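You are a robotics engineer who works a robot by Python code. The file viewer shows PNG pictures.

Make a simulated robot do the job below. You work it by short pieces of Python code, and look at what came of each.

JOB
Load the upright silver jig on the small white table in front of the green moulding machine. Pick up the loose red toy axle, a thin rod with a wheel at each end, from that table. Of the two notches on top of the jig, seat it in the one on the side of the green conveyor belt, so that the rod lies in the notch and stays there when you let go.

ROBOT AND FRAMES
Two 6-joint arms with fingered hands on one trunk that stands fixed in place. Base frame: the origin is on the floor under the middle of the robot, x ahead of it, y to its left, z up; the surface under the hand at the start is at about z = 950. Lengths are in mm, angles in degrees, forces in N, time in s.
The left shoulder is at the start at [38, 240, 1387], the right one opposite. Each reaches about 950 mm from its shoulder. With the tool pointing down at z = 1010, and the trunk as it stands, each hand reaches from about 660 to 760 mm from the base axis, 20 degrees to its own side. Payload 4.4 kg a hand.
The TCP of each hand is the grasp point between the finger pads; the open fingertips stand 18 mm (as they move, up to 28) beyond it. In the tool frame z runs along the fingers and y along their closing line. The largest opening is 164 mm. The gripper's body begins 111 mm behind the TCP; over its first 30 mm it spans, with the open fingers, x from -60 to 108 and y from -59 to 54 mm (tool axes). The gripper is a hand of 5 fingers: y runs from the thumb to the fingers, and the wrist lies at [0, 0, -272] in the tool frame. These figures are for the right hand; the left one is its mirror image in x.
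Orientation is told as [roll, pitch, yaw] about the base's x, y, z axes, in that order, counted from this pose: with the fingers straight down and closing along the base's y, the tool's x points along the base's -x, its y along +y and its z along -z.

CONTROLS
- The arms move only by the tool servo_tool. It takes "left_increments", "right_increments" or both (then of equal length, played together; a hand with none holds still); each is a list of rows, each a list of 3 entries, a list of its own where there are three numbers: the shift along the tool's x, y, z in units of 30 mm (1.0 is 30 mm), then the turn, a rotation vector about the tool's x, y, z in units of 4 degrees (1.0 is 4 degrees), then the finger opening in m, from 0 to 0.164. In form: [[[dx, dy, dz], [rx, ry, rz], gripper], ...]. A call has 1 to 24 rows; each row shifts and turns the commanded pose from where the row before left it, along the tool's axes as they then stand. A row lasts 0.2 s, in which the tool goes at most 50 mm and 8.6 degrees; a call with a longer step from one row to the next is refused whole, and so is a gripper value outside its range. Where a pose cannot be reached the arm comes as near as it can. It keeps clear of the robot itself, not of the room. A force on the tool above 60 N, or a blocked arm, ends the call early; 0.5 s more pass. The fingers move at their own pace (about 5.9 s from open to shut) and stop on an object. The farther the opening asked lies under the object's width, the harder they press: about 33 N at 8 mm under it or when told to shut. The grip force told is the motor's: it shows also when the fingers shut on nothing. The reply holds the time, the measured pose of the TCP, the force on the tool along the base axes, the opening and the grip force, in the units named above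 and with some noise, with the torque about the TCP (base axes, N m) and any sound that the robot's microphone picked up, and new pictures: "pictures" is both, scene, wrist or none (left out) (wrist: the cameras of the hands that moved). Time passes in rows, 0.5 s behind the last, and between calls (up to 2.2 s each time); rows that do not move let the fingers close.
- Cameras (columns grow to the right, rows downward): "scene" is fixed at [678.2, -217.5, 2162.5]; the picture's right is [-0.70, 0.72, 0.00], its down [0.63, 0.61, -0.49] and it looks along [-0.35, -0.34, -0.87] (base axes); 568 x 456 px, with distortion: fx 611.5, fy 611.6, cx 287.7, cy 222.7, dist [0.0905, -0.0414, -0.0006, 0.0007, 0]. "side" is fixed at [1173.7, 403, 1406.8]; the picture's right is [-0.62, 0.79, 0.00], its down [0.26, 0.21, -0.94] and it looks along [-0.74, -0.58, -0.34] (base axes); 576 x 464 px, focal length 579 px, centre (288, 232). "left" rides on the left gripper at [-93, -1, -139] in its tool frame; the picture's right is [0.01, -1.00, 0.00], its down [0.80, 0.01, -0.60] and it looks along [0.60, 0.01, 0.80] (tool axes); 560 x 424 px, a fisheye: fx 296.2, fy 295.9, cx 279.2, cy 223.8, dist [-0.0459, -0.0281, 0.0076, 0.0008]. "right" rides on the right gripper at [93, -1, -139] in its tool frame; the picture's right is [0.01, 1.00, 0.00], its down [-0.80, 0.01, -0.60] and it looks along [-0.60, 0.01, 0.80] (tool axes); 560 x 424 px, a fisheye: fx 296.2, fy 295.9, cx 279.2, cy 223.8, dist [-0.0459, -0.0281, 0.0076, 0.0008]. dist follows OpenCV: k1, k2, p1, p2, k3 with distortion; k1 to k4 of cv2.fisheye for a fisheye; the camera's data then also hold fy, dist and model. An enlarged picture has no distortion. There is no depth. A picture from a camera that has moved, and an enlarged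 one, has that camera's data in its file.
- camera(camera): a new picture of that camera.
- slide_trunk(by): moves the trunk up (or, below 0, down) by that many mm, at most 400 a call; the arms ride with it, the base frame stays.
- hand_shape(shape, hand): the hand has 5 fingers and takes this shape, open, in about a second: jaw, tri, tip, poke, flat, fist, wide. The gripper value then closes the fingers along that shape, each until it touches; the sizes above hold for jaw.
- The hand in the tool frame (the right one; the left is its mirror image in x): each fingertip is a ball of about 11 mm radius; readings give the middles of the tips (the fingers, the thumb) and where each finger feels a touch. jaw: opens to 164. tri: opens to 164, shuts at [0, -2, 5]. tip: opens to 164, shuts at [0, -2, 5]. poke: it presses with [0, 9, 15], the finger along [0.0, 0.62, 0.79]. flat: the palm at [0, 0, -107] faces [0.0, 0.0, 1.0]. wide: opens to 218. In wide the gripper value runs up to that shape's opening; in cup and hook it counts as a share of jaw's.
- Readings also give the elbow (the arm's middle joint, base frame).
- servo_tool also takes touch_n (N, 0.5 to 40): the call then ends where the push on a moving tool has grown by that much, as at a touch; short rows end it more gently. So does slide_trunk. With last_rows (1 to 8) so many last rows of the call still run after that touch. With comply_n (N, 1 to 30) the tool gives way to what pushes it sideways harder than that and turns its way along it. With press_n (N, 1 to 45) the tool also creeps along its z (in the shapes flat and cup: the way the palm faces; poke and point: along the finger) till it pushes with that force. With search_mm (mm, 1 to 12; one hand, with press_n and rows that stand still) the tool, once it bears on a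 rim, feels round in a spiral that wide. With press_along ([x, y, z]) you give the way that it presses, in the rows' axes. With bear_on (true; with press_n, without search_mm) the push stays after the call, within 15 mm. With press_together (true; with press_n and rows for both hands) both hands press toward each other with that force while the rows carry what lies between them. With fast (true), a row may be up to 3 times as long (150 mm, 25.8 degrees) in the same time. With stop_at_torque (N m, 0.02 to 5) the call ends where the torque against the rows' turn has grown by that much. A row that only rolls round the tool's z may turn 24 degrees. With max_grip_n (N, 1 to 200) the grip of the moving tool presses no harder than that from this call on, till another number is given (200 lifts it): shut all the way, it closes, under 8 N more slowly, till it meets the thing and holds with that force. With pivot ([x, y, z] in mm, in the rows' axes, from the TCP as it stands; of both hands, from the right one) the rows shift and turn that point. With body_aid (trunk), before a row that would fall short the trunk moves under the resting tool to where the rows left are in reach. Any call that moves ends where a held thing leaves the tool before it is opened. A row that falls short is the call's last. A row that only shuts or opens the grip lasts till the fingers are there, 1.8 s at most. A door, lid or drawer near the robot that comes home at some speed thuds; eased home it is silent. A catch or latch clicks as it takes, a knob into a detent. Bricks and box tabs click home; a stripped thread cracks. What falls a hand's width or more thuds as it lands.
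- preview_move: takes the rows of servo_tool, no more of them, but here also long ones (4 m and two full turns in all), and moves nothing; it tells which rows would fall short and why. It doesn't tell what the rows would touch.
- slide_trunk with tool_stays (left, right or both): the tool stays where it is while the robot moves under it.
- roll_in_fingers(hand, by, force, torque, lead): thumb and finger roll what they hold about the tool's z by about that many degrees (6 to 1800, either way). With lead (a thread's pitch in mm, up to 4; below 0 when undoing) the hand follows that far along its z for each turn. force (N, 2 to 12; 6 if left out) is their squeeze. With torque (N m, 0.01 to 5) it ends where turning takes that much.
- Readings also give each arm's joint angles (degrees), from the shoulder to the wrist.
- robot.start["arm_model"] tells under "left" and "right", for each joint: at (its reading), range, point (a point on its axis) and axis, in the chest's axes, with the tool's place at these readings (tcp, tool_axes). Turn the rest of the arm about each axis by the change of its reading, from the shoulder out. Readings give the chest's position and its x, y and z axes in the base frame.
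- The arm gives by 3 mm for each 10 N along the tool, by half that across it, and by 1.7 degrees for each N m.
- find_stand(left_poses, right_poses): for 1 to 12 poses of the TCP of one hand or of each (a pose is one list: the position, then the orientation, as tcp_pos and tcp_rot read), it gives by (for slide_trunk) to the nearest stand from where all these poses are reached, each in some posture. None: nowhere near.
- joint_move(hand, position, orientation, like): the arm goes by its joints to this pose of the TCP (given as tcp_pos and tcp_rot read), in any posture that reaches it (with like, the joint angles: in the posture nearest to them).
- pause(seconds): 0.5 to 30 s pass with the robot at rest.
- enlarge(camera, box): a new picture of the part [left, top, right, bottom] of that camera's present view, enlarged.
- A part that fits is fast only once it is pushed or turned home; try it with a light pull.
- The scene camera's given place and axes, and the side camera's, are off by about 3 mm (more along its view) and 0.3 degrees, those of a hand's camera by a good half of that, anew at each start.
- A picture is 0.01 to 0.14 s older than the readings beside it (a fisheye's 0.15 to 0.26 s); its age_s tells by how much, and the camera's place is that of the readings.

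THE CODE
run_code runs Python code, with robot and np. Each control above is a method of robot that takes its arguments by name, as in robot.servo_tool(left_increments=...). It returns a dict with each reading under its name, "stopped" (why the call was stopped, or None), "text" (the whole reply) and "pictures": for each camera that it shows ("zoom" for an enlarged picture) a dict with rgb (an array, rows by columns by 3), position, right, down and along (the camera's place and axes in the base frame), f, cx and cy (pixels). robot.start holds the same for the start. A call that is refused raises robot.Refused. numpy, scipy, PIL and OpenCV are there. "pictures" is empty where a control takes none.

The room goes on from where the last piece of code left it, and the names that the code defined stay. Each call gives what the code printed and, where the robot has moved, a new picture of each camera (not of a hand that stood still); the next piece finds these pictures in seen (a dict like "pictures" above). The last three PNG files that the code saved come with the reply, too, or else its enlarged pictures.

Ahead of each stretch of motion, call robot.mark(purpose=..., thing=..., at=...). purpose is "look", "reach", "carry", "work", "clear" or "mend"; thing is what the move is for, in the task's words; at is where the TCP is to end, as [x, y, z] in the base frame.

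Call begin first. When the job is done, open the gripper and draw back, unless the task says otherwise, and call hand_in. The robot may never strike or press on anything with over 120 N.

Request:
begin()

```text
The code runs in /workdir/runs/start0.
time_s: 0.0
left_tcp_pos: [652.7, 240.9, 1004.8]
left_tcp_rot: [0.1, 0.1, 0.0]
left_contact_force: [0.0, -1.2, -0.8]
left_wrist_torque: [0.02, -0.01, -0.02]
left_finger_gap: 164.1
left_grip_force: 0.0
left_shape: jaw
left_fingertips: [[-42.6, 93.9, 6.4], [-14.1, 92.0, 6.1], [14.2, 93.5, 6.3], [43.0, 93.4, 6.1], [0.8, -96.3, 3.3]]
left_joint angles: [51.4, 14.3, 0.0, 60.9, 16.5, -110.3, 98.3]
left_elbow: [331.3, 279.1, 1192.9]
right_tcp_pos: [382.8, -562.2, 1300.3]
right_tcp_rot: [0.0, 0.1, 0.0]
right_contact_force: [0.3, 0.2, 0.2]
right_wrist_torque: [0.0, 0.0, 0.01]
right_finger_gap: 164.1
right_grip_force: 0.0
right_shape: jaw
right_fingertips: [[42.3, 93.9, 7.0], [14.0, 93.1, 7.2], [-14.5, 92.7, 6.8], [-43.3, 92.0, 7.3], [0.0, -95.9, 3.7]]
right_joint angles: [4.9, 117.6, 0.0, 93.3, -62.3, 92.8, 94.4]
right_elbow: [46.7, -553.2, 1544.6]
trunk travel left (down, up): [-631.0, 111.0]
chest position: [8.7, -3.1, 1378.6]
chest axes: [[1.0, -0.0004, -0.0085], [0.0004, 1.0, 0.0023], [0.0085, -0.0023, 1.0]]
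at 0 s; pictures: scene, right, left, side
```

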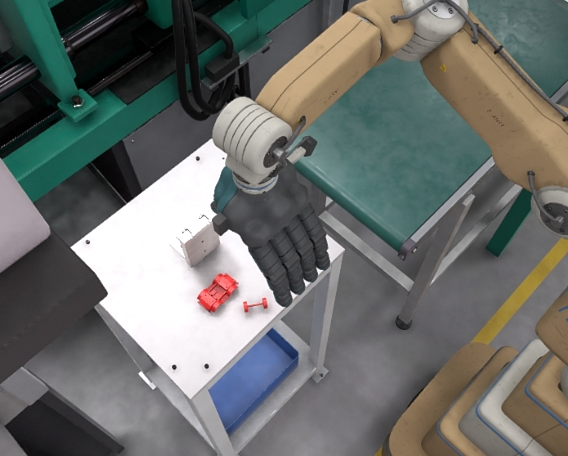

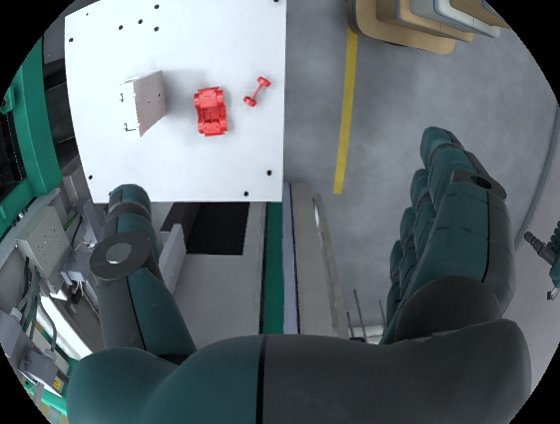

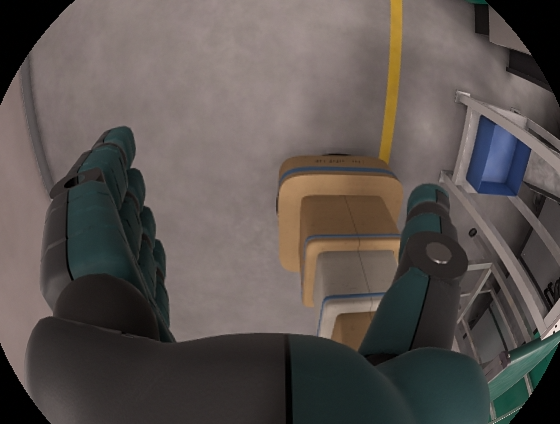

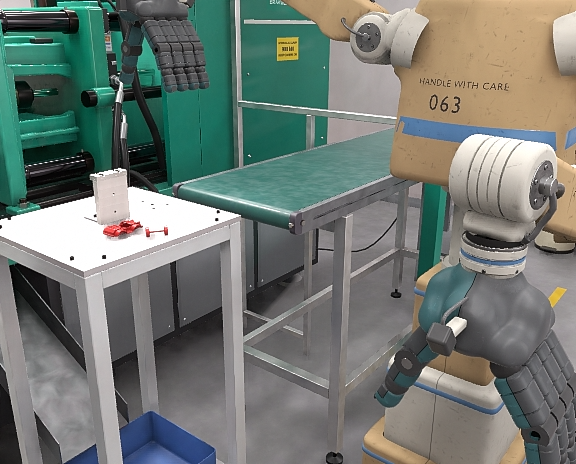

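```python
import numpy as np, cv2
from PIL import Image
print(robot.start.keys())
for k,v in robot.start['pictures'].items():
    print(k,{a:b for a,b in v.items() if a!='rgb'})
print(robot.start['arm_model'])
Z={}
r=robot.enlarge(camera='scene',box=[160,200,280,325]); Z['s1']=r['pictures']['zoom']; print(r['text'])
r=robot.enlarge(camera='side',box=[80,160,180,250]); Z['d1']=r['pictures']['zoom']; print(r['text'])
r=robot.enlarge(camera='right',box=[110,50,290,160]); Z['r1']=r['pictures']['zoom']; print(r['text'])
for k in Z: print(k,Z[k]['rgb'].shape,{a:b for a,b in Z[k].items() if a!='rgb'})
```

```text
dict_keys(['stopped', 'text', 'time_s', 'left_tcp_pos', 'left_tcp_rot', 'left_contact_force', 'left_wrist_torque', 'left_finger_gap', 'left_grip_force', 'left_shape', 'left_fingertips', 'left_joint angles', 'left_elbow', 'right_tcp_pos', 'right_tcp_rot', 'right_contact_force', 'right_wrist_torque', 'right_finger_gap', 'right_grip_force', 'right_shape', 'right_fingertips', 'right_joint angles', 'right_elbow', 'trunk travel left (down, up)', 'chest position', 'chest axes', 'pictures', 'arm_model'])
scene {'position': array([ 678.2, -217.5, 2162.5]), 'right': array([-0.6961,  0.7179,  0.    ]), 'down': array([ 0.6273,  0.6083, -0.4863]), 'along': array([-0.3491, -0.3386, -0.8738]), 'f': 611.5, 'cx': 287.7, 'cy': 222.7, 'fy': 611.6, 'dist': array([ 0.0905, -0.0414, -0.0006,  0.0007,  0.    ]), 'model': 'radial', 'age_s': 0.104}
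right {'position': array([ 290.5, -562.7, 1440.3]), 'right': array([-1.180e-02,  9.999e-01, -4.000e-04]), 'down': array([0.8005, 0.0097, 0.5993]), 'along': array([ 0.5992,  0.0067, -0.8005]), 'f': 296.2, 'cx': 279.2, 'cy': 223.8, 'fy': 295.9, 'dist': array([-0.0459, -0.0281,  0.0076,  0.0008]), 'model': 'fisheye', 'age_s': 0.171}
left {'position': array([ 744.9,  240.4, 1143.3]), 'right': array([-0.0128, -0.9999, -0.0024]), 'down': array([-0.7986,  0.0088,  0.6018]), 'along': array([-0.6018,  0.0096, -0.7987]), 'f': 296.2, 'cx': 279.2, 'cy': 223.8, 'fy': 295.9, 'dist': array([-0.0459, -0.0281,  0.0076,  0.0008]), 'model': 'fisheye', 'age_s': 0.192}
side {'position': array([1173.7,  403. , 1406.8]), 'right': array([-0.6169,  0.787 ,  0.    ]), 'down': array([ 0.264 ,  0.2069, -0.9421]), 'along': array([-0.7414, -0.5812, -0.3354]), 'f': 579.0, 'cx': 288.0, 'cy': 232.0, 'age_s': 0.089}
{'left': {'at': [51.36, 14.29, 0.0, 60.86, 16.45, -110.32, 98.33], 'range': [[-66.0, 170.0], [-23.0, 147.0], [0.0, 0.0], [2.0, 144.0], [-164.0, 164.0], [-115.0, 115.0], [-172.0, 172.0]], 'point': [[11.8, 173.6, 0.7], [28.3, 243.3, 8.3], [111.5, 257.6, -56.0], [324.6, 283.8, -183.0], [432.8, 276.8, -173.0], [637.7, 247.0, -93.0], [638.4, 246.8, -148.0]], 'axis': [[0.0017, -0.956, -0.2933], [0.62, -0.2291, 0.7504], [0.0, 0.0, 0.0], [-0.0379, -0.9641, -0.263], [-0.9231, 0.1345, -0.3602], [-0.1447, -0.9895, 0.0013], [-0.0135, 0.0033, 0.9999]], 'slides': [False, False, False, False, False, False, False], 'tcp': [641.3, 246.1, -365.0], 'tool_axes': [[-0.9999, -0.0002, -0.0135], [-0.0002, 1.0, -0.0033], [0.0135, -0.0033, -0.9999]]}, 'right': {'at': [4.93, 117.59, 0.0, 93.29, -62.34, 92.76, 94.35], 'range': [[-66.0, 170.0], [-23.0, 147.0], [0.0, 0.0], [2.0, 144.0], [-164.0, 164.0], [-115.0, 115.0], [-172.0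, 172.0]], 'point': [[11.7, -167.2, 1.5], [13.6, -239.1, 1.8], [11.6, -333.1, 51.0], [37.8, -551.4, 168.7], [143.0, -570.7, 189.6], [363.8, -553.7, 203.2], [364.6, -554.0, 148.2]], 'axis': [[-0.0018, -0.9546, 0.2977], [-0.9958, -0.0256, -0.088], [0.0, 0.0, 0.0], [-0.0898, 0.4641, 0.8812], [0.9952, 0.0763, 0.0612], [-0.0761, 0.9971, -0.006], [0.0136, -0.005, -0.9999]], 'slides': [False, False, False, False, False, False, False], 'tcp': [367.5, -555.1, -68.8], 'tool_axes': [[-0.9999, -0.0003, -0.0136], [-0.0002, 1.0, -0.005], [0.0136, -0.005, -0.9999]]}}
3.63 times; it has an f, cx and cy of its own
5.16 times; it has an f, cx and cy of its own
2.22 times; it has an f, cx and cy of its own
s1 (453, 568, 3) {'position': array([ 678.2, -217.5, 2162.5]), 'right': array([-0.6961,  0.7179,  0.    ]), 'down': array([ 0.6273,  0.6083, -0.4863]), 'along': array([-0.3491, -0.3386, -0.8738]), 'f': 2222.0, 'cx': 529.0, 'cy': 82.2, 'age_s': 0.104}
d1 (464, 576, 3) {'position': array([1173.7,  403. , 1406.8]), 'right': array([-0.6169,  0.787 ,  0.    ]), 'down': array([ 0.264 ,  0.2069, -0.9421]), 'along': array([-0.7414, -0.5812, -0.3354]), 'f': 2985.3, 'cx': 1102.6, 'cy': 371.2, 'age_s': 0.089}
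r1 (560, 560, 3) {'position': array([ 290.5, -562.7, 1440.3]), 'right': array([-1.180e-02,  9.999e-01, -4.000e-04]), 'down': array([0.8005, 0.0097, 0.5993]), 'along': array([ 0.5992,  0.0067, -0.8005]), 'f': 659.0, 'cx': 531.9, 'cy': 625.8, 'age_s': 0.171}
at 0 s; pictures: 002_zoom.png, 003_zoom.png, 004_zoom.png
```

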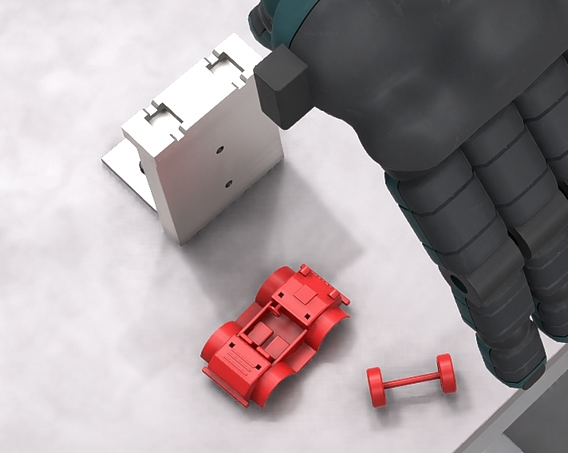

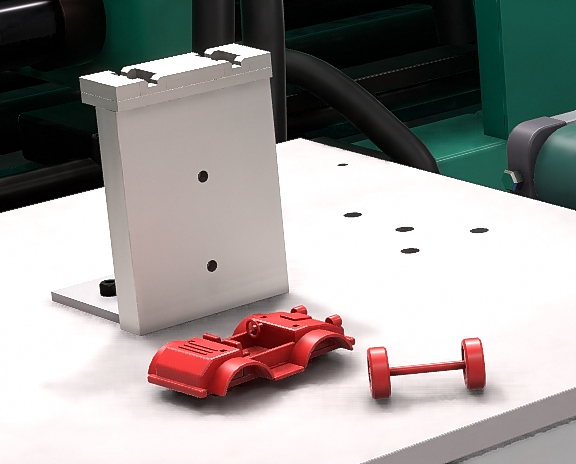

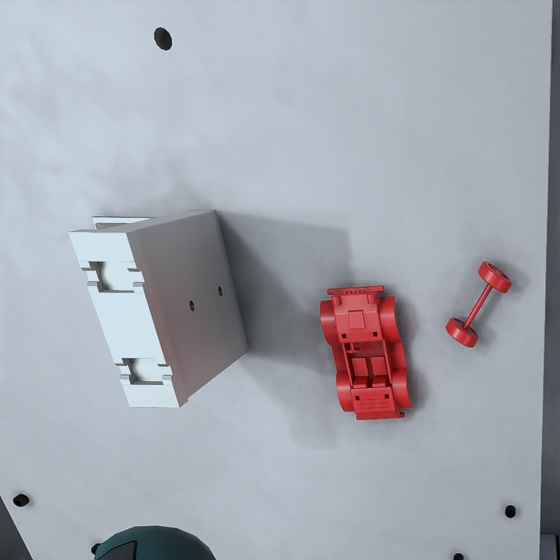

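```python
r=robot.enlarge(camera='scene',box=[170,200,226,250]); Z['s2']=r['pictures']['zoom']; print(r['text'])
r=robot.enlarge(camera='side',box=[85,160,132,195]); Z['d2']=r['pictures']['zoom']; print(r['text'])
r=robot.enlarge(camera='right',box=[105,72,165,142]); Z['r2']=r['pictures']['zoom']; print(r['text'])
for k in ['s2','d2','r2']: print(k,Z[k]['rgb'].shape,{a:b for a,b in Z[k].items() if a in('f','cx','cy')})
```

```text
9.07 times; it has an f, cx and cy of its own
12.26 times; it has an f, cx and cy of its own
4.83 times; it has an f, cx and cy of its own
s2 (453, 568, 3) {'f': 5546.0, 'cx': 1095.5, 'cy': 205.4}
d2 (464, 576, 3) {'f': 7096.3, 'cx': 2487.8, 'cy': 899.9}
r2 (560, 560, 3) {'f': 1431.2, 'cx': 1152.8, 'cy': 993.9}
at 0 s; pictures: 005_zoom.png, 006_zoom.png, 007_zoom.png
```

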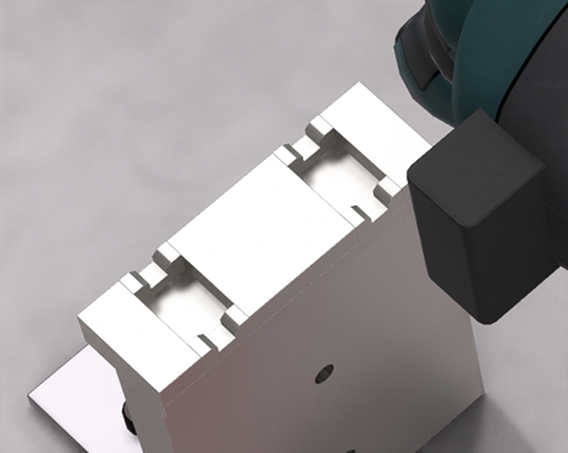

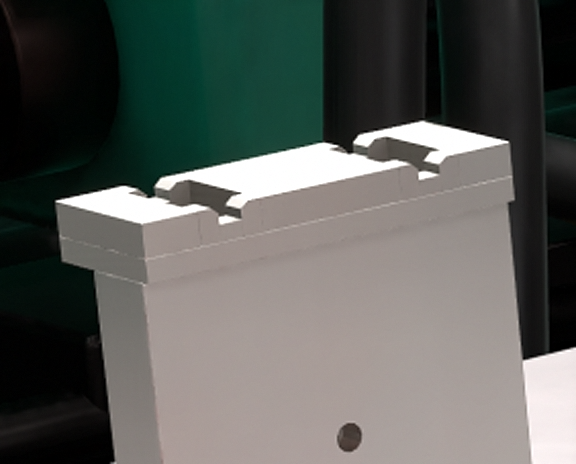

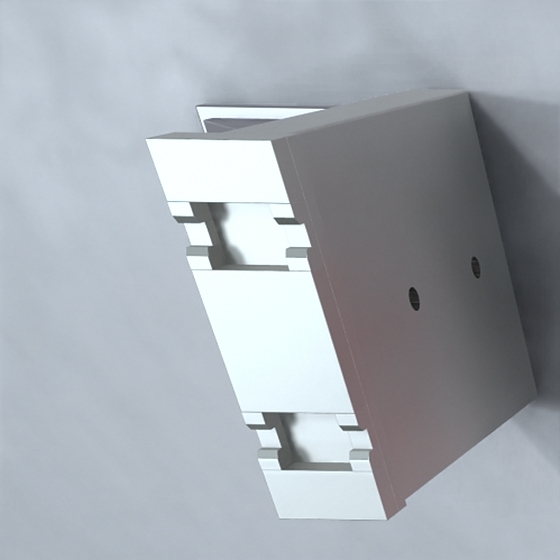

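```python
r=robot.enlarge(camera='scene',box=[232,285,280,325]); Z['s3']=r['pictures']['zoom']; print(r['text'])
r=robot.enlarge(camera='side',box=[135,215,178,250]); Z['d3']=r['pictures']['zoom']; print(r['text'])
r=robot.enlarge(camera='right',box=[232,68,280,114]); Z['r3']=r['pictures']['zoom']; print(r['text'])
for k in ['s3','d3','r3']: print(k,Z[k]['rgb'].shape,{a:b for a,b in Z[k].items() if a in('f','cx','cy')})
```

```text
11.37 times; it has an f, cx and cy of its own
13.26 times; it has an f, cx and cy of its own
7.05 times; it has an f, cx and cy of its own
s3 (453, 568, 3) {'f': 6952.3, 'cx': 643.9, 'cy': -707.1}
d3 (464, 576, 3) {'f': 7676.4, 'cx': 2031.3, 'cy': 225.4}
r3 (560, 560, 3) {'f': 2089.1, 'cx': 466.5, 'cy': 1315.8}
at 0 s; pictures: 008_zoom.png, 009_zoom.png, 010_zoom.png
```

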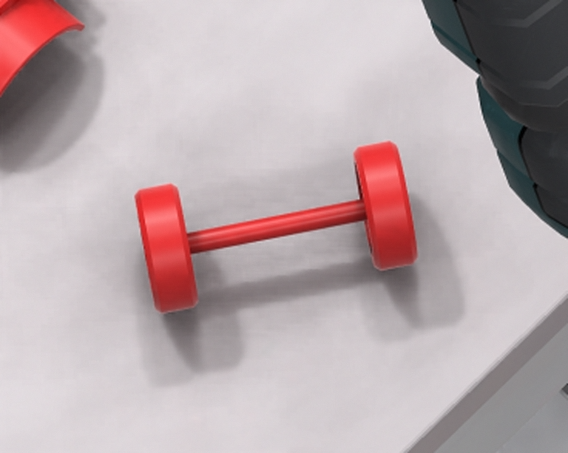

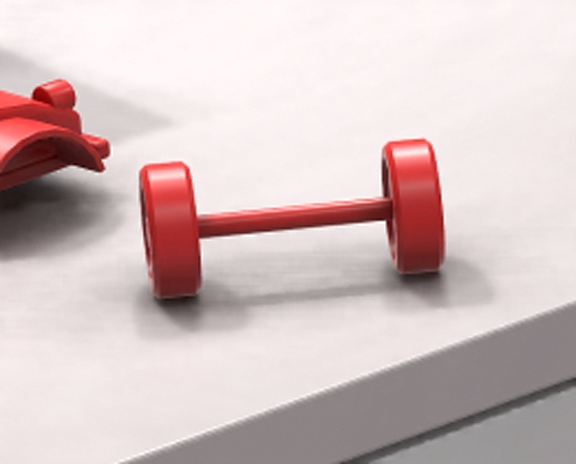

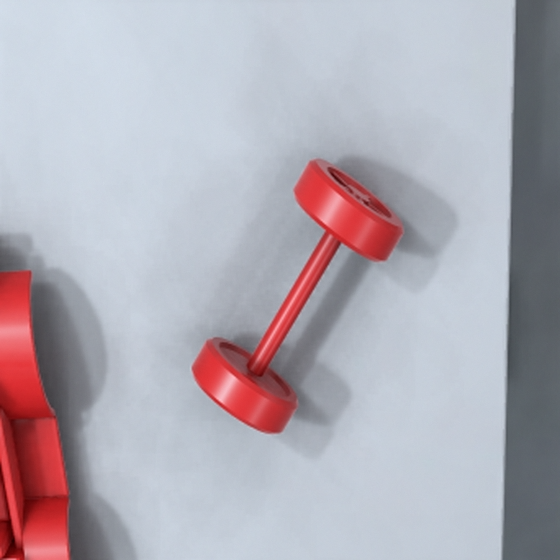

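```python
def ray(c,u,v):
    fy=c.get('fy',c['f'])
    if c.get('model')=='fisheye':
        K=np.array([[c['f'],0,c['cx']],[0,fy,c['cy']],[0,0,1]])
        x,y=cv2.fisheye.undistortPoints(np.array([[[u,v]]],float),K,np.array(c['dist']))[0,0]
    elif c.get('model')=='radial':
        K=np.array([[c['f'],0,c['cx']],[0,fy,c['cy']],[0,0,1]])
        x,y=cv2.undistortPoints(np.array([[[u,v]]],float),K,np.array(c['dist']))[0,0]
    else:
        x,y=(u-c['cx'])/c['f'],(v-c['cy'])/fy
    d=x*c['right']+y*c['down']+c['along']
    return np.array(c['position'],float),d/np.linalg.norm(d)
def proj(c,P):
    P=np.array(P,float)-c['position']
    M=np.array([c['right'],c['down'],c['along']]).T
    q=np.linalg.solve(M,P.T).T
    return np.stack([c['cx']+c['f']*q[...,0]/q[...,2],c['cy']+c['f']*q[...,1]/q[...,2]],-1)
def tri(obs):
    A=np.zeros((3,3));b=np.zeros(3);R=[]
    for k,(u,v) in obs.items():
        o,d=ray(Z[k],u,v);M=np.eye(3)-np.outer(d,d);A+=M;b+=M@o;R.append((o,M))
    P=np.linalg.solve(A,b)
    return P,[round(float(np.linalg.norm(M@(P-o))),1) for o,M in R]
def onz(c,u,v,z):
    o,d=ray(c,u,v);return o+d*(z-o[2])/d[2]
np.set_printoptions(precision=2,suppress=True)
OBS={'A':dict(s2=(79,317),d2=(56,200),r2=(279,518)),
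'B':dict(s2=(161,392),d2=(141,224),r2=(387,519)),
'C':dict(s2=(360,82),d2=(423,121),r2=(146,139)),
'D':dict(d2=(510,142),r2=(271,140)),
'h1':dict(s2=(324,374),d2=(349,437),r2=(414,298)),
'h2':dict(s1=(228,184),d1=(211.5,266),r2=(476,267)),
'w1':dict(s3=(167,248),d3=(171,230),r3=(245,385)),
'w2':dict(s3=(385,206),d3=(413,207),r3=(349,210))}
P={}
for n,o in OBS.items():
    P[n],e=tri(o);print(n,P[n],e)
for k in Z: print(k,Z[k]['along'],Z[k]['position'])
```

```text
A [ 417.45 -783.15 1075.14] [3.9, 1.7, 3.0]
B [ 417.32 -756.01 1074.69] [3.6, 1.6, 2.7]
C [ 333.59 -782.53 1075.62] [3.6, 1.3, 2.7]
D [ 331.17 -756.47 1075.81] [0.1, 0.1]
h1 [ 375.52 -757.76 1023.29] [3.8, 1.6, 2.8]
h2 [ 375.84 -757.95  979.4 ] [4.0, 1.6, 2.9]
w1 [ 400.92 -606.79  965.79] [3.9, 2.0, 2.8]
w2 [ 367.31 -583.93  965.61] [3.8, 2.0, 2.8]
s1 [-0.35 -0.34 -0.87] [ 678.2 -217.5 2162.5]
d1 [-0.74 -0.58 -0.34] [1173.7  403.  1406.8]
r1 [ 0.6   0.01 -0.8 ] [ 290.5 -562.7 1440.3]
s2 [-0.35 -0.34 -0.87] [ 678.2 -217.5 2162.5]
d2 [-0.74 -0.58 -0.34] [1173.7  403.  1406.8]
r2 [ 0.6   0.01 -0.8 ] [ 290.5 -562.7 1440.3]
s3 [-0.35 -0.34 -0.87] [ 678.2 -217.5 2162.5]
d3 [-0.74 -0.58 -0.34] [1173.7  403.  1406.8]
r3 [ 0.6   0.01 -0.8 ] [ 290.5 -562.7 1440.3]
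at 0 s; pictures: none, as the robot has not moved
```

```python
S0=robot.start['pictures']
Z['s0'],Z['d0'],Z['r0']=S0['scene'],S0['side'],S0['right']
print('conveyor near corner',tri(dict(s0=(408,248),d0=(297,222))))
for n,o in {'car rear +y':dict(s1=(247,407),d1=(205,397),r1=(404,417)),
 'car rear -y':dict(s1=(203,370),d1=(149,379),r1=(357,418)),
 'car front +y':dict(s1=(349,303),d1=(354,341),r1=(383,288)),
 'fender rear +y':dict(s1=(263,407),r1=(412,406)),
 'fender front +y':dict(s1=(350,316),d1=(352,349),r1=(395,296)),
 'n1 +y bottom':dict(s2=(375,213),d2=(428,176),r2=(297,236)),
 'n1 -y bottom':dict(s2=(301,141),r2=(188,235)),
 'n2 +y bottom':dict(s2=(226,345),d2=(230,222),r2=(369,440)),
 'jig foot':dict(s1=(181,245),d1=(139,335),r1=(248,352)),
 'jig foot2':dict(s2=(484,393),d1=(289,292),r2=(468,91)),
 }.items(): print(n,*tri(o))
print(robot.find_stand(right_poses=[[384,-595,975,0,0,56],[384,-595,1120,0,0,56],[352,-770,1120,0,0,0],[352,-770,1080,0,0,0]])['text'])
```

```text
conveyor near corner (array([  42.9 , -455.28,  928.66]), [1.1, 1.1])
car rear +y [ 459.97 -652.5   961.64] [3.7, 2.3, 2.6]
car rear -y [ 462.16 -687.56  962.26] [4.1, 2.0, 3.0]
car front +y [ 374.94 -657.15  963.1 ] [3.9, 1.9, 2.9]
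fender rear +y [ 454.69 -649.71  948.07] [0.8, 0.8]
fender front +y [ 380.22 -650.84  962.02] [3.6, 1.6, 2.7]
n1 +y bottom [ 352.67 -757.08 1071.86] [4.1, 1.8, 2.9]
n1 -y bottom [ 352.4  -787.9  1062.38] [1.8, 1.8]
n2 +y bottom [ 398.51 -755.9  1071.52] [3.7, 1.7, 2.7]
jig foot [ 417.84 -758.67  956.34] [3.3, 1.3, 2.5]
jig foot2 [ 334.06 -757.6   956.04] [3.9, 1.4, 2.9]
by: 0.0
at 0 s; pictures: scene, side
```

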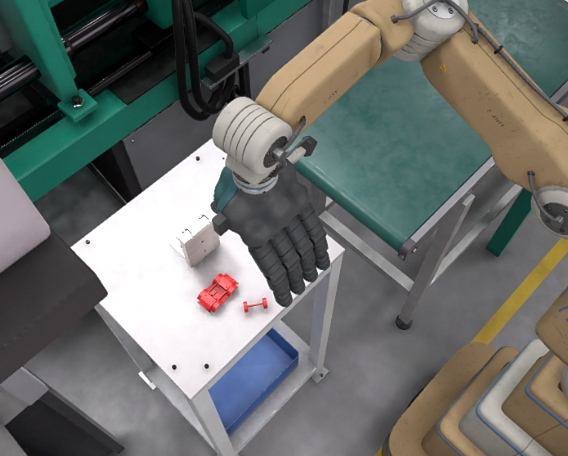

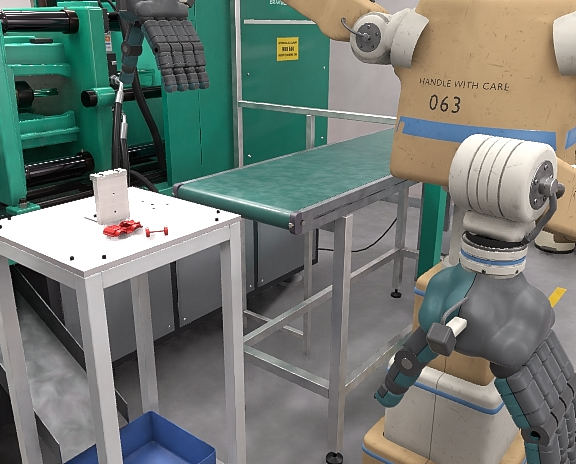

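```python
from scipy.spatial.transform import Rotation as Rot, Slerp
R0=np.diag([-1.,1,-1])
def RR(rpy): return Rot.from_euler('xyz',rpy,degrees=True).as_matrix()@R0
def RPY(R): return Rot.from_matrix(R@R0.T).as_euler('xyz',degrees=True)
def rows_from(poses,grips):
    rows=[]
    for (p0,Ra),(p1,Rb),g in zip(poses[:-1],poses[1:],grips):
        d=Ra.T@(np.array(p1)-np.array(p0))/30
        w=Rot.from_matrix(Ra.T@Rb).as_rotvec(degrees=True)/4
        rows.append([d.tolist(),w.tolist(),float(g)])
    return rows
def line(p0,Ra,p1,Rb,n,g,ease=True):
    s=np.linspace(0,1,n+1)
    if ease: s=3*s**2-2*s**3
    sl=Slerp([0,1],Rot.from_matrix([Ra,Rb]))
    poses=[(np.array(p0)+(np.array(p1)-np.array(p0))*t,sl(t).as_matrix()) for t in s]
    return rows_from(poses,[g]*n)
def show(r):
    for k in ['stopped','time_s','right_tcp_pos','right_tcp_rot','right_contact_force','right_wrist_torque','right_finger_gap','right_grip_force','right_fingertips','right_joint angles','chest position']:
        print(k,r.get(k))
    for k in r:
        if k not in robot.start: print(k,r[k])
robot.mark(purpose='reach',thing='red toy axle',at=[384,-595,980])
r=robot.hand_shape(shape='tip',hand='right'); print(r['text'])
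pc=np.array([382.8,-562.2,1300.3]);Rc=RR([0,0.05,0])
p1=np.array([384,-595.3,1035]);R1=RR([0,0,55.7])
rows=line(pc,Rc,p1,R1,15,0.072)
print(robot.preview_move(right_increments=rows)['text'])
```

```text
time_s: 0.9
left_tcp_pos: [652.5, 241.4, 1004.7]
left_tcp_rot: [0.1, 0.1, 0.0]
left_contact_force: [0.0, 0.0, 0.7]
left_wrist_torque: [0.01, 0.0, 0.03]
left_finger_gap: 164.1
left_grip_force: 0.0
left_shape: jaw
left_fingertips: [[-42.6, 93.9, 6.4], [-14.1, 92.0, 6.1], [14.2, 93.5, 6.3], [43.0, 93.4, 6.1], [0.8, -96.3, 3.3]]
left_joint angles: [51.4, 14.3, 0.0, 60.8, 16.4, -110.3, 98.3]
left_elbow: [331.3, 279.1, 1192.9]
right_tcp_pos: [382.5, -562.1, 1300.0]
right_tcp_rot: [0.0, 0.2, 0.0]
right_contact_force: [0.5, 0.8, -0.8]
right_wrist_torque: [-0.01, 0.06, -0.05]
right_finger_gap: 164.1
right_grip_force: 0.0
right_shape: tip
right_fingertips: [[42.3, 93.9, 7.0], [14.0, 93.1, 7.2], [-14.5, 92.7, 6.8], [-43.3, 92.0, 7.3], [0.0, -95.9, 3.7]]
right_joint angles: [5.0, 117.5, 0.0, 93.3, -62.4, 92.9, 94.4]
right_elbow: [46.7, -553.2, 1544.6]
trunk travel left (down, up): [-631.0, 111.0]
chest position: [8.7, -3.3, 1378.6]
chest axes: [[1.0, 0.0001, -0.0085], [0.0, 1.0, 0.0025], [0.0085, -0.0025, 1.0]]
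every row is in reach
right fingertips at the last pose, as now bent (base frame): [[278.0, -577.0, 1029.0], [295.0, -553.0, 1029.0], [310.0, -530.0, 1029.0], [327.0, -506.0, 1029.0], [459.0, -648.0, 1033.0]]
at 1 s; pictures: scene, side
```

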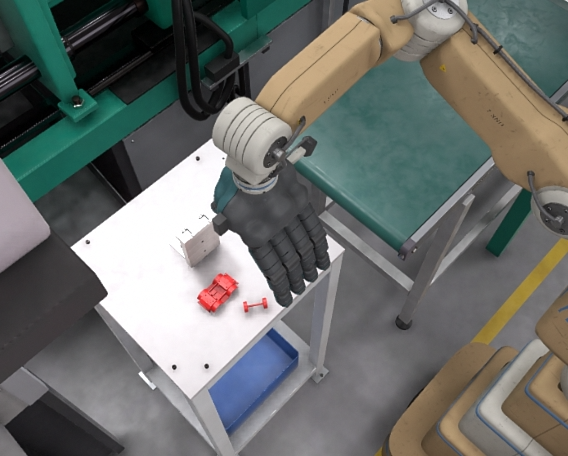

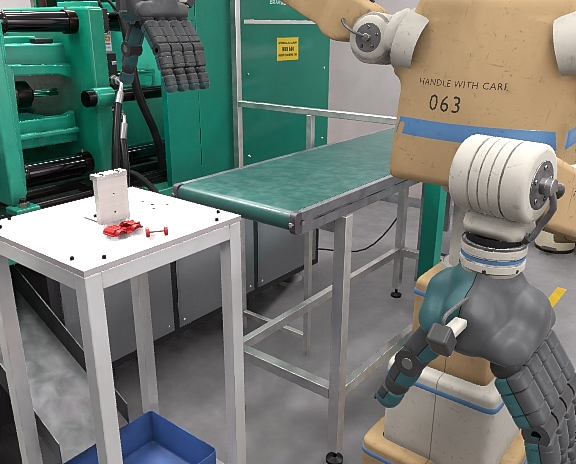

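```python
p1=np.array([384,-595.3,1025]);R1=RR([0,0,55.7])
rows=line(pc,Rc,p1,R1,16,0.070)
r=robot.servo_tool(right_increments=rows); show(r); pc,Rc=p1,R1
rA=r
```

```text
stopped None
time_s 5.4
right_tcp_pos [380.9, -594.6, 1026.4]
right_tcp_rot [0.1, -0.4, 55.7]
right_contact_force [-0.1, -0.8, -0.3]
right_wrist_torque [-0.01, -0.01, 0.01]
right_finger_gap 69.6
right_grip_force 0.1
right_fingertips [[43.3, 46.8, 5.6], [14.3, 46.4, 6.1], [-14.1, 46.8, 6.0], [-42.6, 46.2, 6.5], [-0.2, -49.3, 3.5]]
right_joint angles [-2.1, 79.8, 0.0, 95.8, -100.3, 88.5, 39.5]
chest position [8.5, -3.6, 1378.4]
right joints allow a turn about the tool's z of [130.0, -210.0]
at 5 s; pictures: scene, right, side
```

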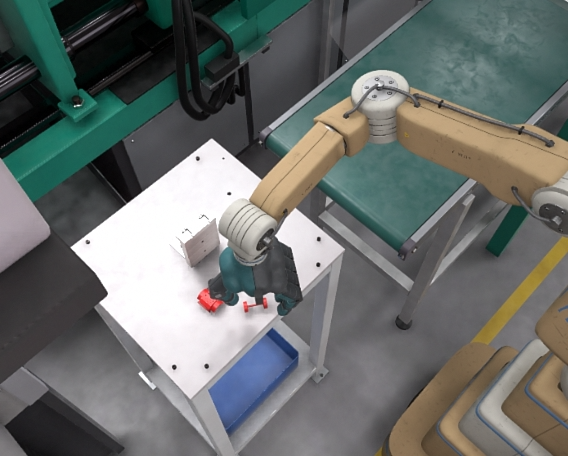

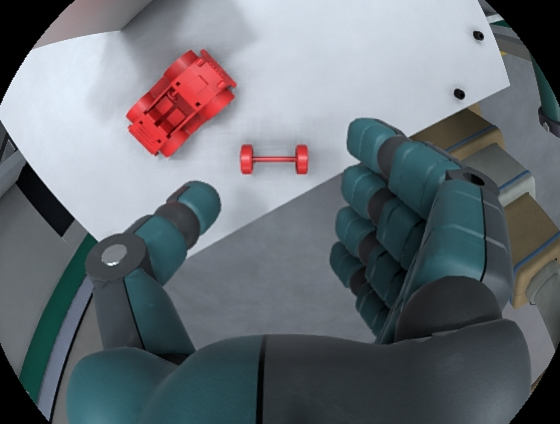

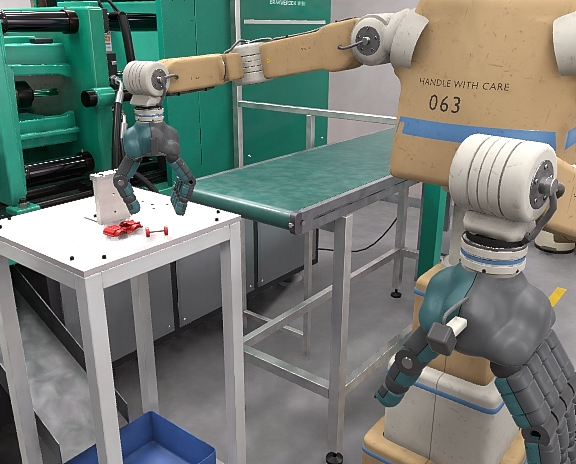

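```python
r=robot.enlarge(camera='right',box=[228,120,322,200]); Z['r4']=r['pictures']['zoom']; print(r['text']); print(r.keys())
r=robot.enlarge(camera='side',box=[95,160,205,250]); Z['d4']=r['pictures']['zoom']
r=robot.enlarge(camera='right',box=[160,90,420,300]); Z['r5']=r['pictures']['zoom']
for k in ['r4','d4','r5']: print(k,Z[k]['rgb'].shape,{a:(b.tolist() if hasattr(b,'tolist') else b) for a,b in Z[k].items() if a!='rgb'})
print({a:(b.tolist() if hasattr(b,'tolist') else b) for a,b in seen['right'].items() if a!='rgb'})
```

```text
5.61 times; it has an f, cx and cy of its own
dict_keys(['stopped', 'text', '5.61 times; it has an f, cx and cy of its own', 'pictures'])
r4 (560, 560, 3) {'position': [328.6, -671.5, 1164.7], 'right': [-0.8315, 0.5555, 0.0034], 'down': [0.4441, 0.6611, 0.6048], 'along': [0.3338, 0.5044, -0.7963], 'f': 1663.1, 'cx': 305.6, 'cy': 656.8, 'age_s': 0.174}
d4 (464, 576, 3) {'position': [1173.7, 403.0, 1406.8], 'right': [-0.6169, 0.787, 0.0], 'down': [0.264, 0.2069, -0.9421], 'along': [-0.7414, -0.5812, -0.3354], 'f': 2985.3, 'cx': 999.5, 'cy': 371.2, 'age_s': 0.093}
r5 (560, 560, 3) {'position': [328.6, -671.5, 1164.7], 'right': [-0.8315, 0.5555, 0.0034], 'down': [0.4441, 0.6611, 0.6048], 'along': [0.3338, 0.5044, -0.7963], 'f': 532.8, 'cx': 251.9, 'cy': 348.6, 'age_s': 0.174}
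{'position': [328.6, -671.5, 1164.7], 'right': [-0.8315, 0.5555, 0.0034], 'down': [0.4441, 0.6611, 0.6048], 'along': [0.3338, 0.5044, -0.7963], 'f': 296.2, 'cx': 279.2, 'cy': 223.8, 'fy': 295.9, 'dist': [-0.0459, -0.0281, 0.0076, 0.0008], 'model': 'fisheye', 'age_s': 0.174}
at 5 s; pictures: 018_zoom.png, 019_zoom.png, 020_zoom.png
```

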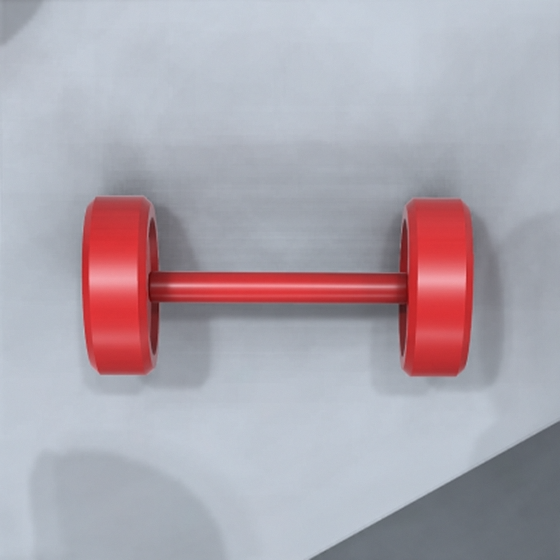

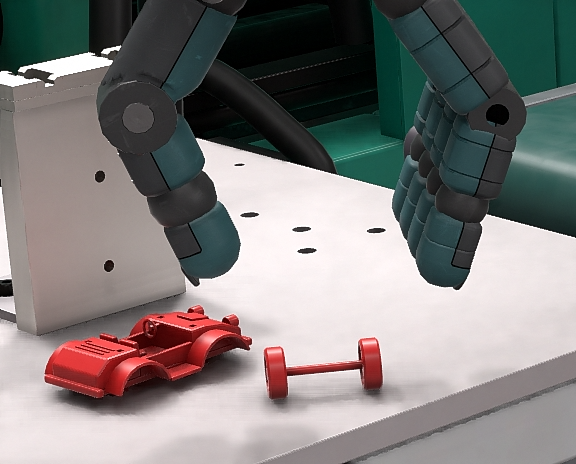

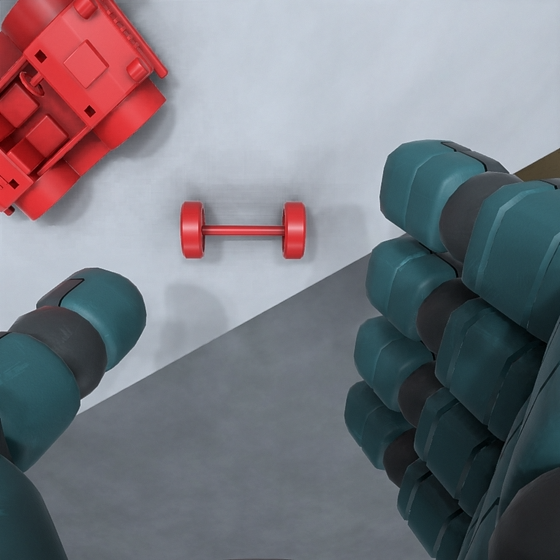

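```python
from scipy.optimize import least_squares
from scipy.spatial import ConvexHull
for n,uv in [('w1',(120,285)),('w2',(437,287.5))]:
    o=dict(OBS[n]);o['r4']=uv
    print(n,'all',*tri(o)); 
    for k in ['s3','d3','r3']: print('  ',k,*tri({k:o[k],'r4':uv}))
def redmask(c):
    a=c['rgb'].astype(float); return (a[...,0]-np.maximum(a[...,1],a[...,2]))/(a.sum(-1)+30)
def contour(c,seed,th=0.13):
    m=(cv2.GaussianBlur(redmask(c),(0,0),0.8)>th).astype(np.uint8)
    m=cv2.morphologyEx(m,cv2.MORPH_CLOSE,np.ones((3,3),np.uint8))
    n,l=cv2.connectedComponents(m); m=(l==l[seed[1],seed[0]]).astype(np.uint8)
    cs,_=cv2.findContours(m,cv2.RETR_EXTERNAL,cv2.CHAIN_APPROX_NONE)
    return max(cs,key=len)[:,0,:].astype(float)
def axle_polys(c,ctr,ax,dims):
    Rw,Lo,Li,rr,ch=dims
    ax=ax/np.linalg.norm(ax);e1=np.cross(ax,[0,0,1]);e1/=np.linalg.norm(e1);e2=np.cross(ax,e1)
    t=np.linspace(0,2*np.pi,48,endpoint=False);C=np.outer(np.cos(t),e1)+np.outer(np.sin(t),e2)
    out=[]
    for prof in [[(s*Li,Rw-ch),(s*(Li+ch),Rw),(s*(Lo-ch),Rw),(s*Lo,Rw-ch)] for s in(-1,1)]+[[(-Li-2,rr),(Li+2,rr)]]:
        q=proj(c,np.vstack([ctr+ax*a+C*b for a,b in prof]));out.append(q[ConvexHull(q).vertices])
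    return out
def sd(poly,pts):
    e=np.roll(poly,-1,0)-poly;n=np.stack([e[:,1],-e[:,0]],1);n/=np.linalg.norm(n,axis=1)[:,None]+1e-12
    return (pts@n.T-(poly*n).sum(1)).max(1)
def axdir(yaw,el):
    yaw,el=np.radians([yaw,el]);return np.array([-np.sin(yaw)*np.cos(el),np.cos(yaw)*np.cos(el),np.sin(el)])
CT={'s3':contour(Z['s3'],(167,280))[::4],'d3':contour(Z['d3'],(171,260))[::4],'r3':contour(Z['r3'],(225,385))[::4],'r4':contour(Z['r4'],(120,330))[::4]}
def res(x):
    out=[]
    for i,k in enumerate(CT):
        c=Z[k];dist=np.linalg.norm(x[:3]-c['position']);sc=c['f']/dist
        off=x[10+2*i:12+2*i]
        ps=axle_polys(c,x[:3],axdir(x[3],x[4]),x[5:10])
        out.append(np.min([sd(p,CT[k]+off*sc) for p in ps],0)/sc/0.5)
        out.append(off/{'s3':6,'d3':6,'r3':2,'r4':1.5}[k])
    return np.concatenate(out)
f=least_squares(res,np.r_[384,-595,965,55.7,0,11.5,24.5,16,2,1,np.zeros(8)],loss='soft_l1');print(f.x,f.cost)
```

```text
w1 all [ 400.26 -607.47  964.73] [4.4, 2.6, 1.8, 1.5]
   s3 [ 401.96 -606.64  957.72] [0.9, 0.9]
   d3 [ 398.14 -608.74  966.43] [0.1, 0.1]
   r3 [ 398.63 -608.69  965.91] [0.2, 0.2]
w2 all [ 366.54 -584.51  964.69] [4.4, 2.4, 1.8, 1.6]
   s3 [ 367.56 -583.29  958.29] [1.6, 1.6]
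   d3 [ 364.6  -585.73  966.24] [0.2, 0.2]
   r3 [ 364.97 -585.87  966.29] [0.2, 0.2]
[ 378.96 -595.39  977.58   66.33   12.16   63.51   25.8    25.8     4.24
   -0.     11.68   -9.56   -9.33  -12.61   -5.99    5.72   17.35    9.55] 12947.253029190433
at 5 s; pictures: none, as the robot has not moved
```

```python
ims=[]
for k in CT:
    im=Z[k]['rgb'].copy()
    for p in CT[k]: cv2.circle(im,tuple(int(a) for a in p),1,(0,255,0),-1)
    for p in axle_polys(Z[k],np.array([381.6,-597.3,966.2]),axdir(55.7,0),[11.5,24.5,16,2,1]): cv2.polylines(im,[np.round(p).astype(np.int32)],True,(0,0,255),1)
    ims.append(cv2.resize(im,(500,450)))
Image.fromarray(np.vstack([np.hstack(ims[:2]),np.hstack(ims[2:])])).save('dbg.png')
```

```text
at 5 s; pictures: dbg.png
```

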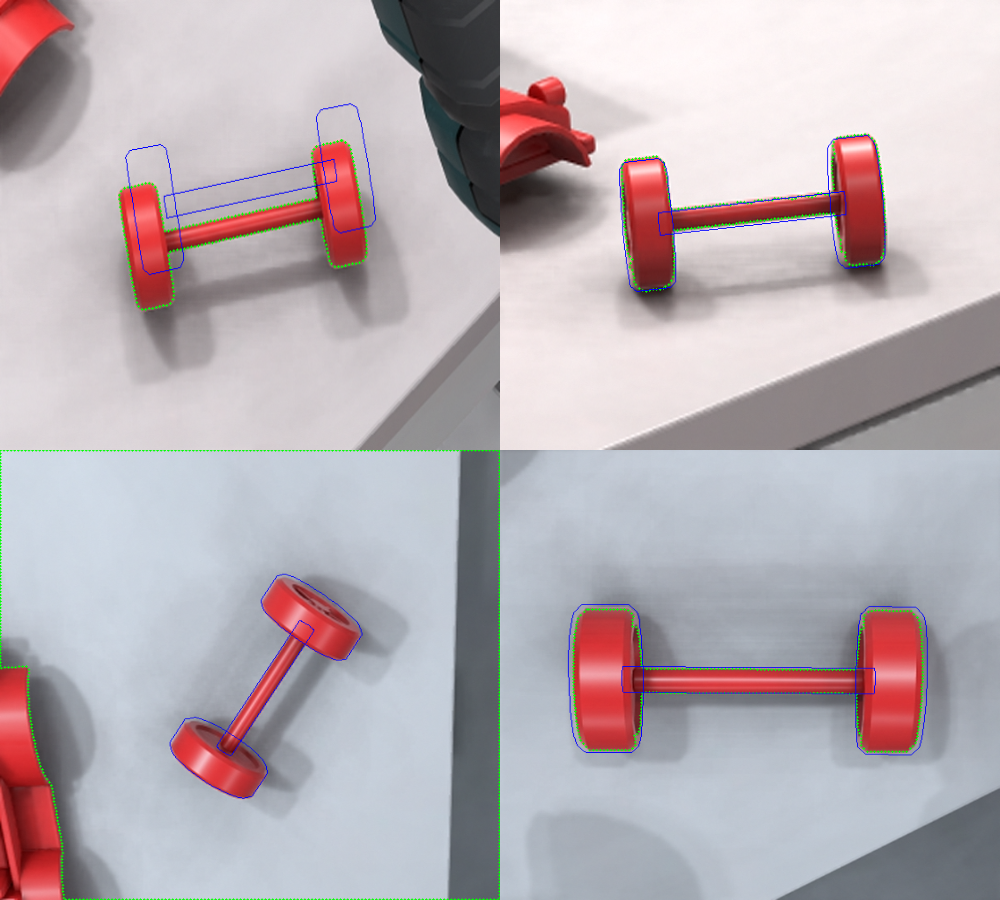

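```python
CT['r3']=contour(Z['r3'],(207,365),0.10)[::4]; print(len(CT['r3']),CT['r3'].min(0),CT['r3'].max(0))
f=least_squares(res,np.r_[381.6,-597.3,966.2,55.7,0,11.2,24,16,1.8,1,np.zeros(8)],loss='soft_l1');print(f.x,f.cost)
DIM=f.x[5:10]
# fingertips overlay
tp=np.array(rA['right_tcp_pos']);Rm=RR(rA['right_tcp_rot'])
ims=[]
for k in ['d4','r5']:
    im=Z[k]['rgb'].copy()
    for t in rA['right_fingertips']:
        w=tp+Rm@np.array(t)
        u=np.random.randn(2000,3);u/=np.linalg.norm(u,axis=1)[:,None]
        q=proj(Z[k],w+11*u);cv2.polylines(im,[np.round(q[ConvexHull(q).vertices]).astype(np.int32)],True,(255,255,0),1)
    ims.append(cv2.copyMakeBorder(im,0,560-im.shape[0],0,0,0))
Image.fromarray(np.hstack(ims)).save('dbg.png')
```

```text
183 [192. 160.] [402. 433.]
[ 383.33 -595.74  962.18   55.89   -0.12   11.34   24.39   16.55    1.88
    1.11    1.59   -3.11   -0.37    5.04    2.28    0.49   -0.5     0.27] 36.955804972835224
at 5 s; pictures: dbg.png
```

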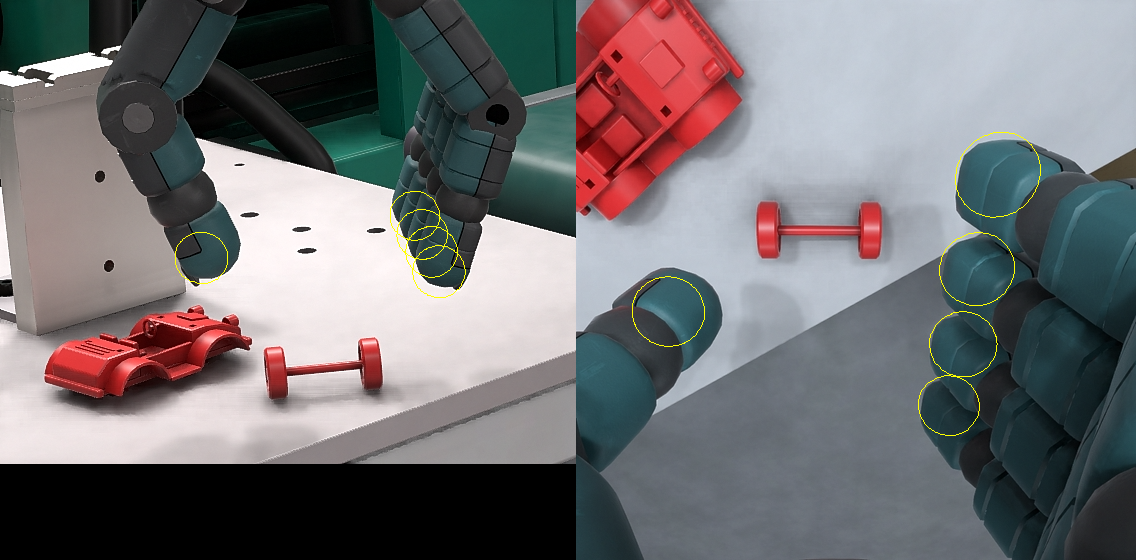

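```python
Z['rA']=seen['right'] if 'right' in seen else robot.camera(camera='right')['pictures']['right']
Z['sA']=robot.camera(camera='scene')['pictures']['scene'];Z['dA']=robot.camera(camera='side')['pictures']['side']
def projf(c,P):
    q=np.linalg.solve(np.array([c['right'],c['down'],c['along']]).T,np.array(P,float)-c['position'])
    K=np.array([[c['f'],0,c['cx']],[0,c.get('fy',c['f']),c['cy']],[0,0,1]])
    if c.get('model')=='fisheye': return cv2.fisheye.projectPoints(q.reshape(1,1,3),np.zeros(3),np.zeros(3),K,np.array(c['dist']))[0].ravel()
    return cv2.projectPoints(q.reshape(1,1,3),np.zeros(3),np.zeros(3),K,np.array(c.get('dist',np.zeros(5))))[0].ravel()
def blob(c,uv,rad=5):
    g=c['rgb'].astype(float).mean(-1);u,v=uv
    for _ in range(3):
        iu,iv=int(round(u)),int(round(v))
        if iu<rad or iv<rad or iu+rad>=g.shape[1] or iv+rad>=g.shape[0]: return None
        w=g[iv-rad:iv+rad+1,iu-rad:iu+rad+1];bg=np.percentile(w,75)
        border=np.r_[w[0],w[-1],w[:,0],w[:,-1]]
        m=np.clip(bg*0.72-w,0,None)
        if m.sum()<20 or bg<140: return None
        yy,xx=np.mgrid[-rad:rad+1,-rad:rad+1];u=iu+(m*xx).sum()/m.sum();v=iv+(m*yy).sum()/m.sum()
    if border.min()<bg*0.65: return None
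    return (u,v)
OB2={}
for i,uv in enumerate([(87,242),(198,158),(174,367),(207,366),(318,239),(318,265),(229,193)]):
    Pw=onz(Z['sA'],*uv,950)+[-3,-3,5];o={}
    for k,rad in [('sA',5),('d0',4),('r0',5),('rA',9)]:
        b=blob(Z[k],uv if k=='sA' else projf(Z[k],Pw),rad)
        if b: o[k]=b
    print(i,Pw,{k:np.round(v,1).tolist() for k,v in o.items()})
    if len(o)>1: OB2['sc%d'%i]=o
OBS['w1']['r4']=(120,285);OBS['w2']['r4']=(437,287.5)
ALL={**OBS,**OB2}
names=list(ALL)
def corr(k,x):
    c=dict(Z[k]);i={'s':0,'d':1,'r':2}[k[0]];M=np.array([c['right'],c['down'],c['along']]).T
    c['position']=c['position']+M@x[6*i:6*i+3];M=M@Rot.from_rotvec(x[6*i+3:6*i+6],degrees=True).as_matrix()
    c['right'],c['down'],c['along']=M.T;return c
def resb(x):
    out=[x[:18]/np.array([2,2,4,.2,.2,.2]*2+[1.2,1.2,2,.12,.12,.12])]
    for j,n in enumerate(names):
        Pw=x[18+3*j:21+3*j]
        for k,uv in ALL[n].items():
            o,d=ray(corr(k,x),*uv);e=np.cross(d,Pw-o);out.append(e/0.5)
    return np.concatenate(out)
x0=np.r_[np.zeros(18),np.concatenate([tri(ALL[n])[0] for n in names])]
fb=least_squares(resb,x0,loss='soft_l1');XB=fb.x[:18];print(fb.cost,XB.reshape(3,6))
cov=np.linalg.inv(fb.jac.T@fb.jac)
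for j,n in enumerate(names): print(n,fb.x[18+3*j:21+3*j],np.sqrt(np.diag(cov))[18+3*j:21+3*j])
```

```text
0 [ 534.88 -974.93  955.  ] {}
1 [ 213.17 -969.05  955.  ] {'sA': [197.3, 158.3], 'r0': [70.6, 39.5]}
2 [ 584.89 -623.93  955.  ] {'sA': [173.8, 366.8], 'd0': [71.5, 257.9], 'r0': [245.7, 193.4]}
3 [ 538.15 -578.07  955.  ] {'sA': [206.2, 365.8], 'd0': [103.7, 256.6], 'r0': [268.8, 172.3]}
4 [ 173.57 -612.7   955.  ] {'sA': [318.3, 238.7], 'rA': [477.8, 35.1]}
5 [ 220.61 -569.26  955.  ] {'sA': [317.8, 264.4], 'rA': [458.9, 93.7]}
6 [ 229.16 -843.66  955.  ] {'sA': [228.7, 193.2], 'd0': [142.4, 201.0], 'r0': [120.3, 27.1]}
9.730296576672266 [[-0.49 -0.91  1.52  0.21  0.12  0.06]
 [ 0.19  1.04 -0.2  -0.03  0.02 -0.16]
 [ 0.43 -0.36 -3.12 -0.1   0.08  0.  ]]
A [ 414.85 -785.84 1072.92] [0.84 1.16 2.39]
B [ 414.77 -758.46 1072.56] [0.84 1.07 2.35]
C [ 330.33 -785.75 1072.81] [0.93 1.21 2.42]
D [ 330.18 -758.21 1072.6 ] [0.94 1.19 2.38]
h1 [ 372.6  -760.36 1020.73] [0.87 1.07 2.42]
h2 [ 372.85 -760.46  976.72] [0.88 1.07 2.47]
w1 [ 398.28 -608.2   963.95] [0.74 0.79 2.17]
w2 [ 364.39 -585.1   963.87] [0.78 0.8  2.15]
sc1 [ 212.34 -967.51  954.55] [1.56 2.8  4.36]
sc2 [ 582.25 -622.94  956.13] [0.87 0.94 2.33]
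sc3 [ 536.64 -578.01  955.87] [0.84 0.89 2.25]
sc4 [ 172.4  -610.3   956.88] [1.49 0.94 2.36]
sc5 [ 219.23 -568.57  956.65] [1.22 0.9  2.25]
sc6 [ 227.68 -841.4   954.76] [1.24 1.41 2.74]
at 5 s; pictures: none, as the robot has not moved
```

```python
def cur(r): return np.array(r['right_tcp_pos']),RR(r['right_tcp_rot'])
pg=np.array([382,-596.3,970.5]);Rg=RR([0,0,55.8])
robot.mark(purpose='reach',thing='red toy axle',at=pg.tolist())
p0,Ra=cur(rA)
s=np.cumsum([0,3,5,5,5,5,5,5,5,5,4,3,2,1.5,1,0.8,0.6]);s/=s[-1]
sl=Slerp([0,1],Rot.from_matrix([Ra,Rg]))
rows=rows_from([(p0+(pg-p0)*t,sl(t).as_matrix()) for t in s],[0.070]*(len(s)-1))
r=robot.servo_tool(right_increments=rows,touch_n=4); show(r); rB=r
Z['r6']=robot.enlarge(camera='right',box=[200,150,360,280])['pictures']['zoom']
Z['d6']=robot.enlarge(camera='side',box=[120,195,200,258])['pictures']['zoom']
```

```text
stopped None
time_s 8.8
right_tcp_pos [380.3, -595.0, 971.4]
right_tcp_rot [-0.2, 0.3, 55.7]
right_contact_force [-0.2, -0.5, -0.4]
right_wrist_torque [0.0, 0.02, 0.02]
right_finger_gap 69.6
right_grip_force 0.0
right_fingertips [[43.3, 46.8, 5.6], [14.3, 46.4, 6.1], [-14.1, 46.8, 6.0], [-42.6, 46.2, 6.5], [-0.2, -49.3, 3.5]]
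right_joint angles [-1.2, 70.5, 0.0, 92.9, -110.0, 89.4, 36.7]
chest position [8.7, -3.6, 1378.3]
right joints allow a turn about the tool's z of [130.0, -200.0]
at 9 s; pictures: scene, right, side, 024_zoom.png, 025_zoom.png
```

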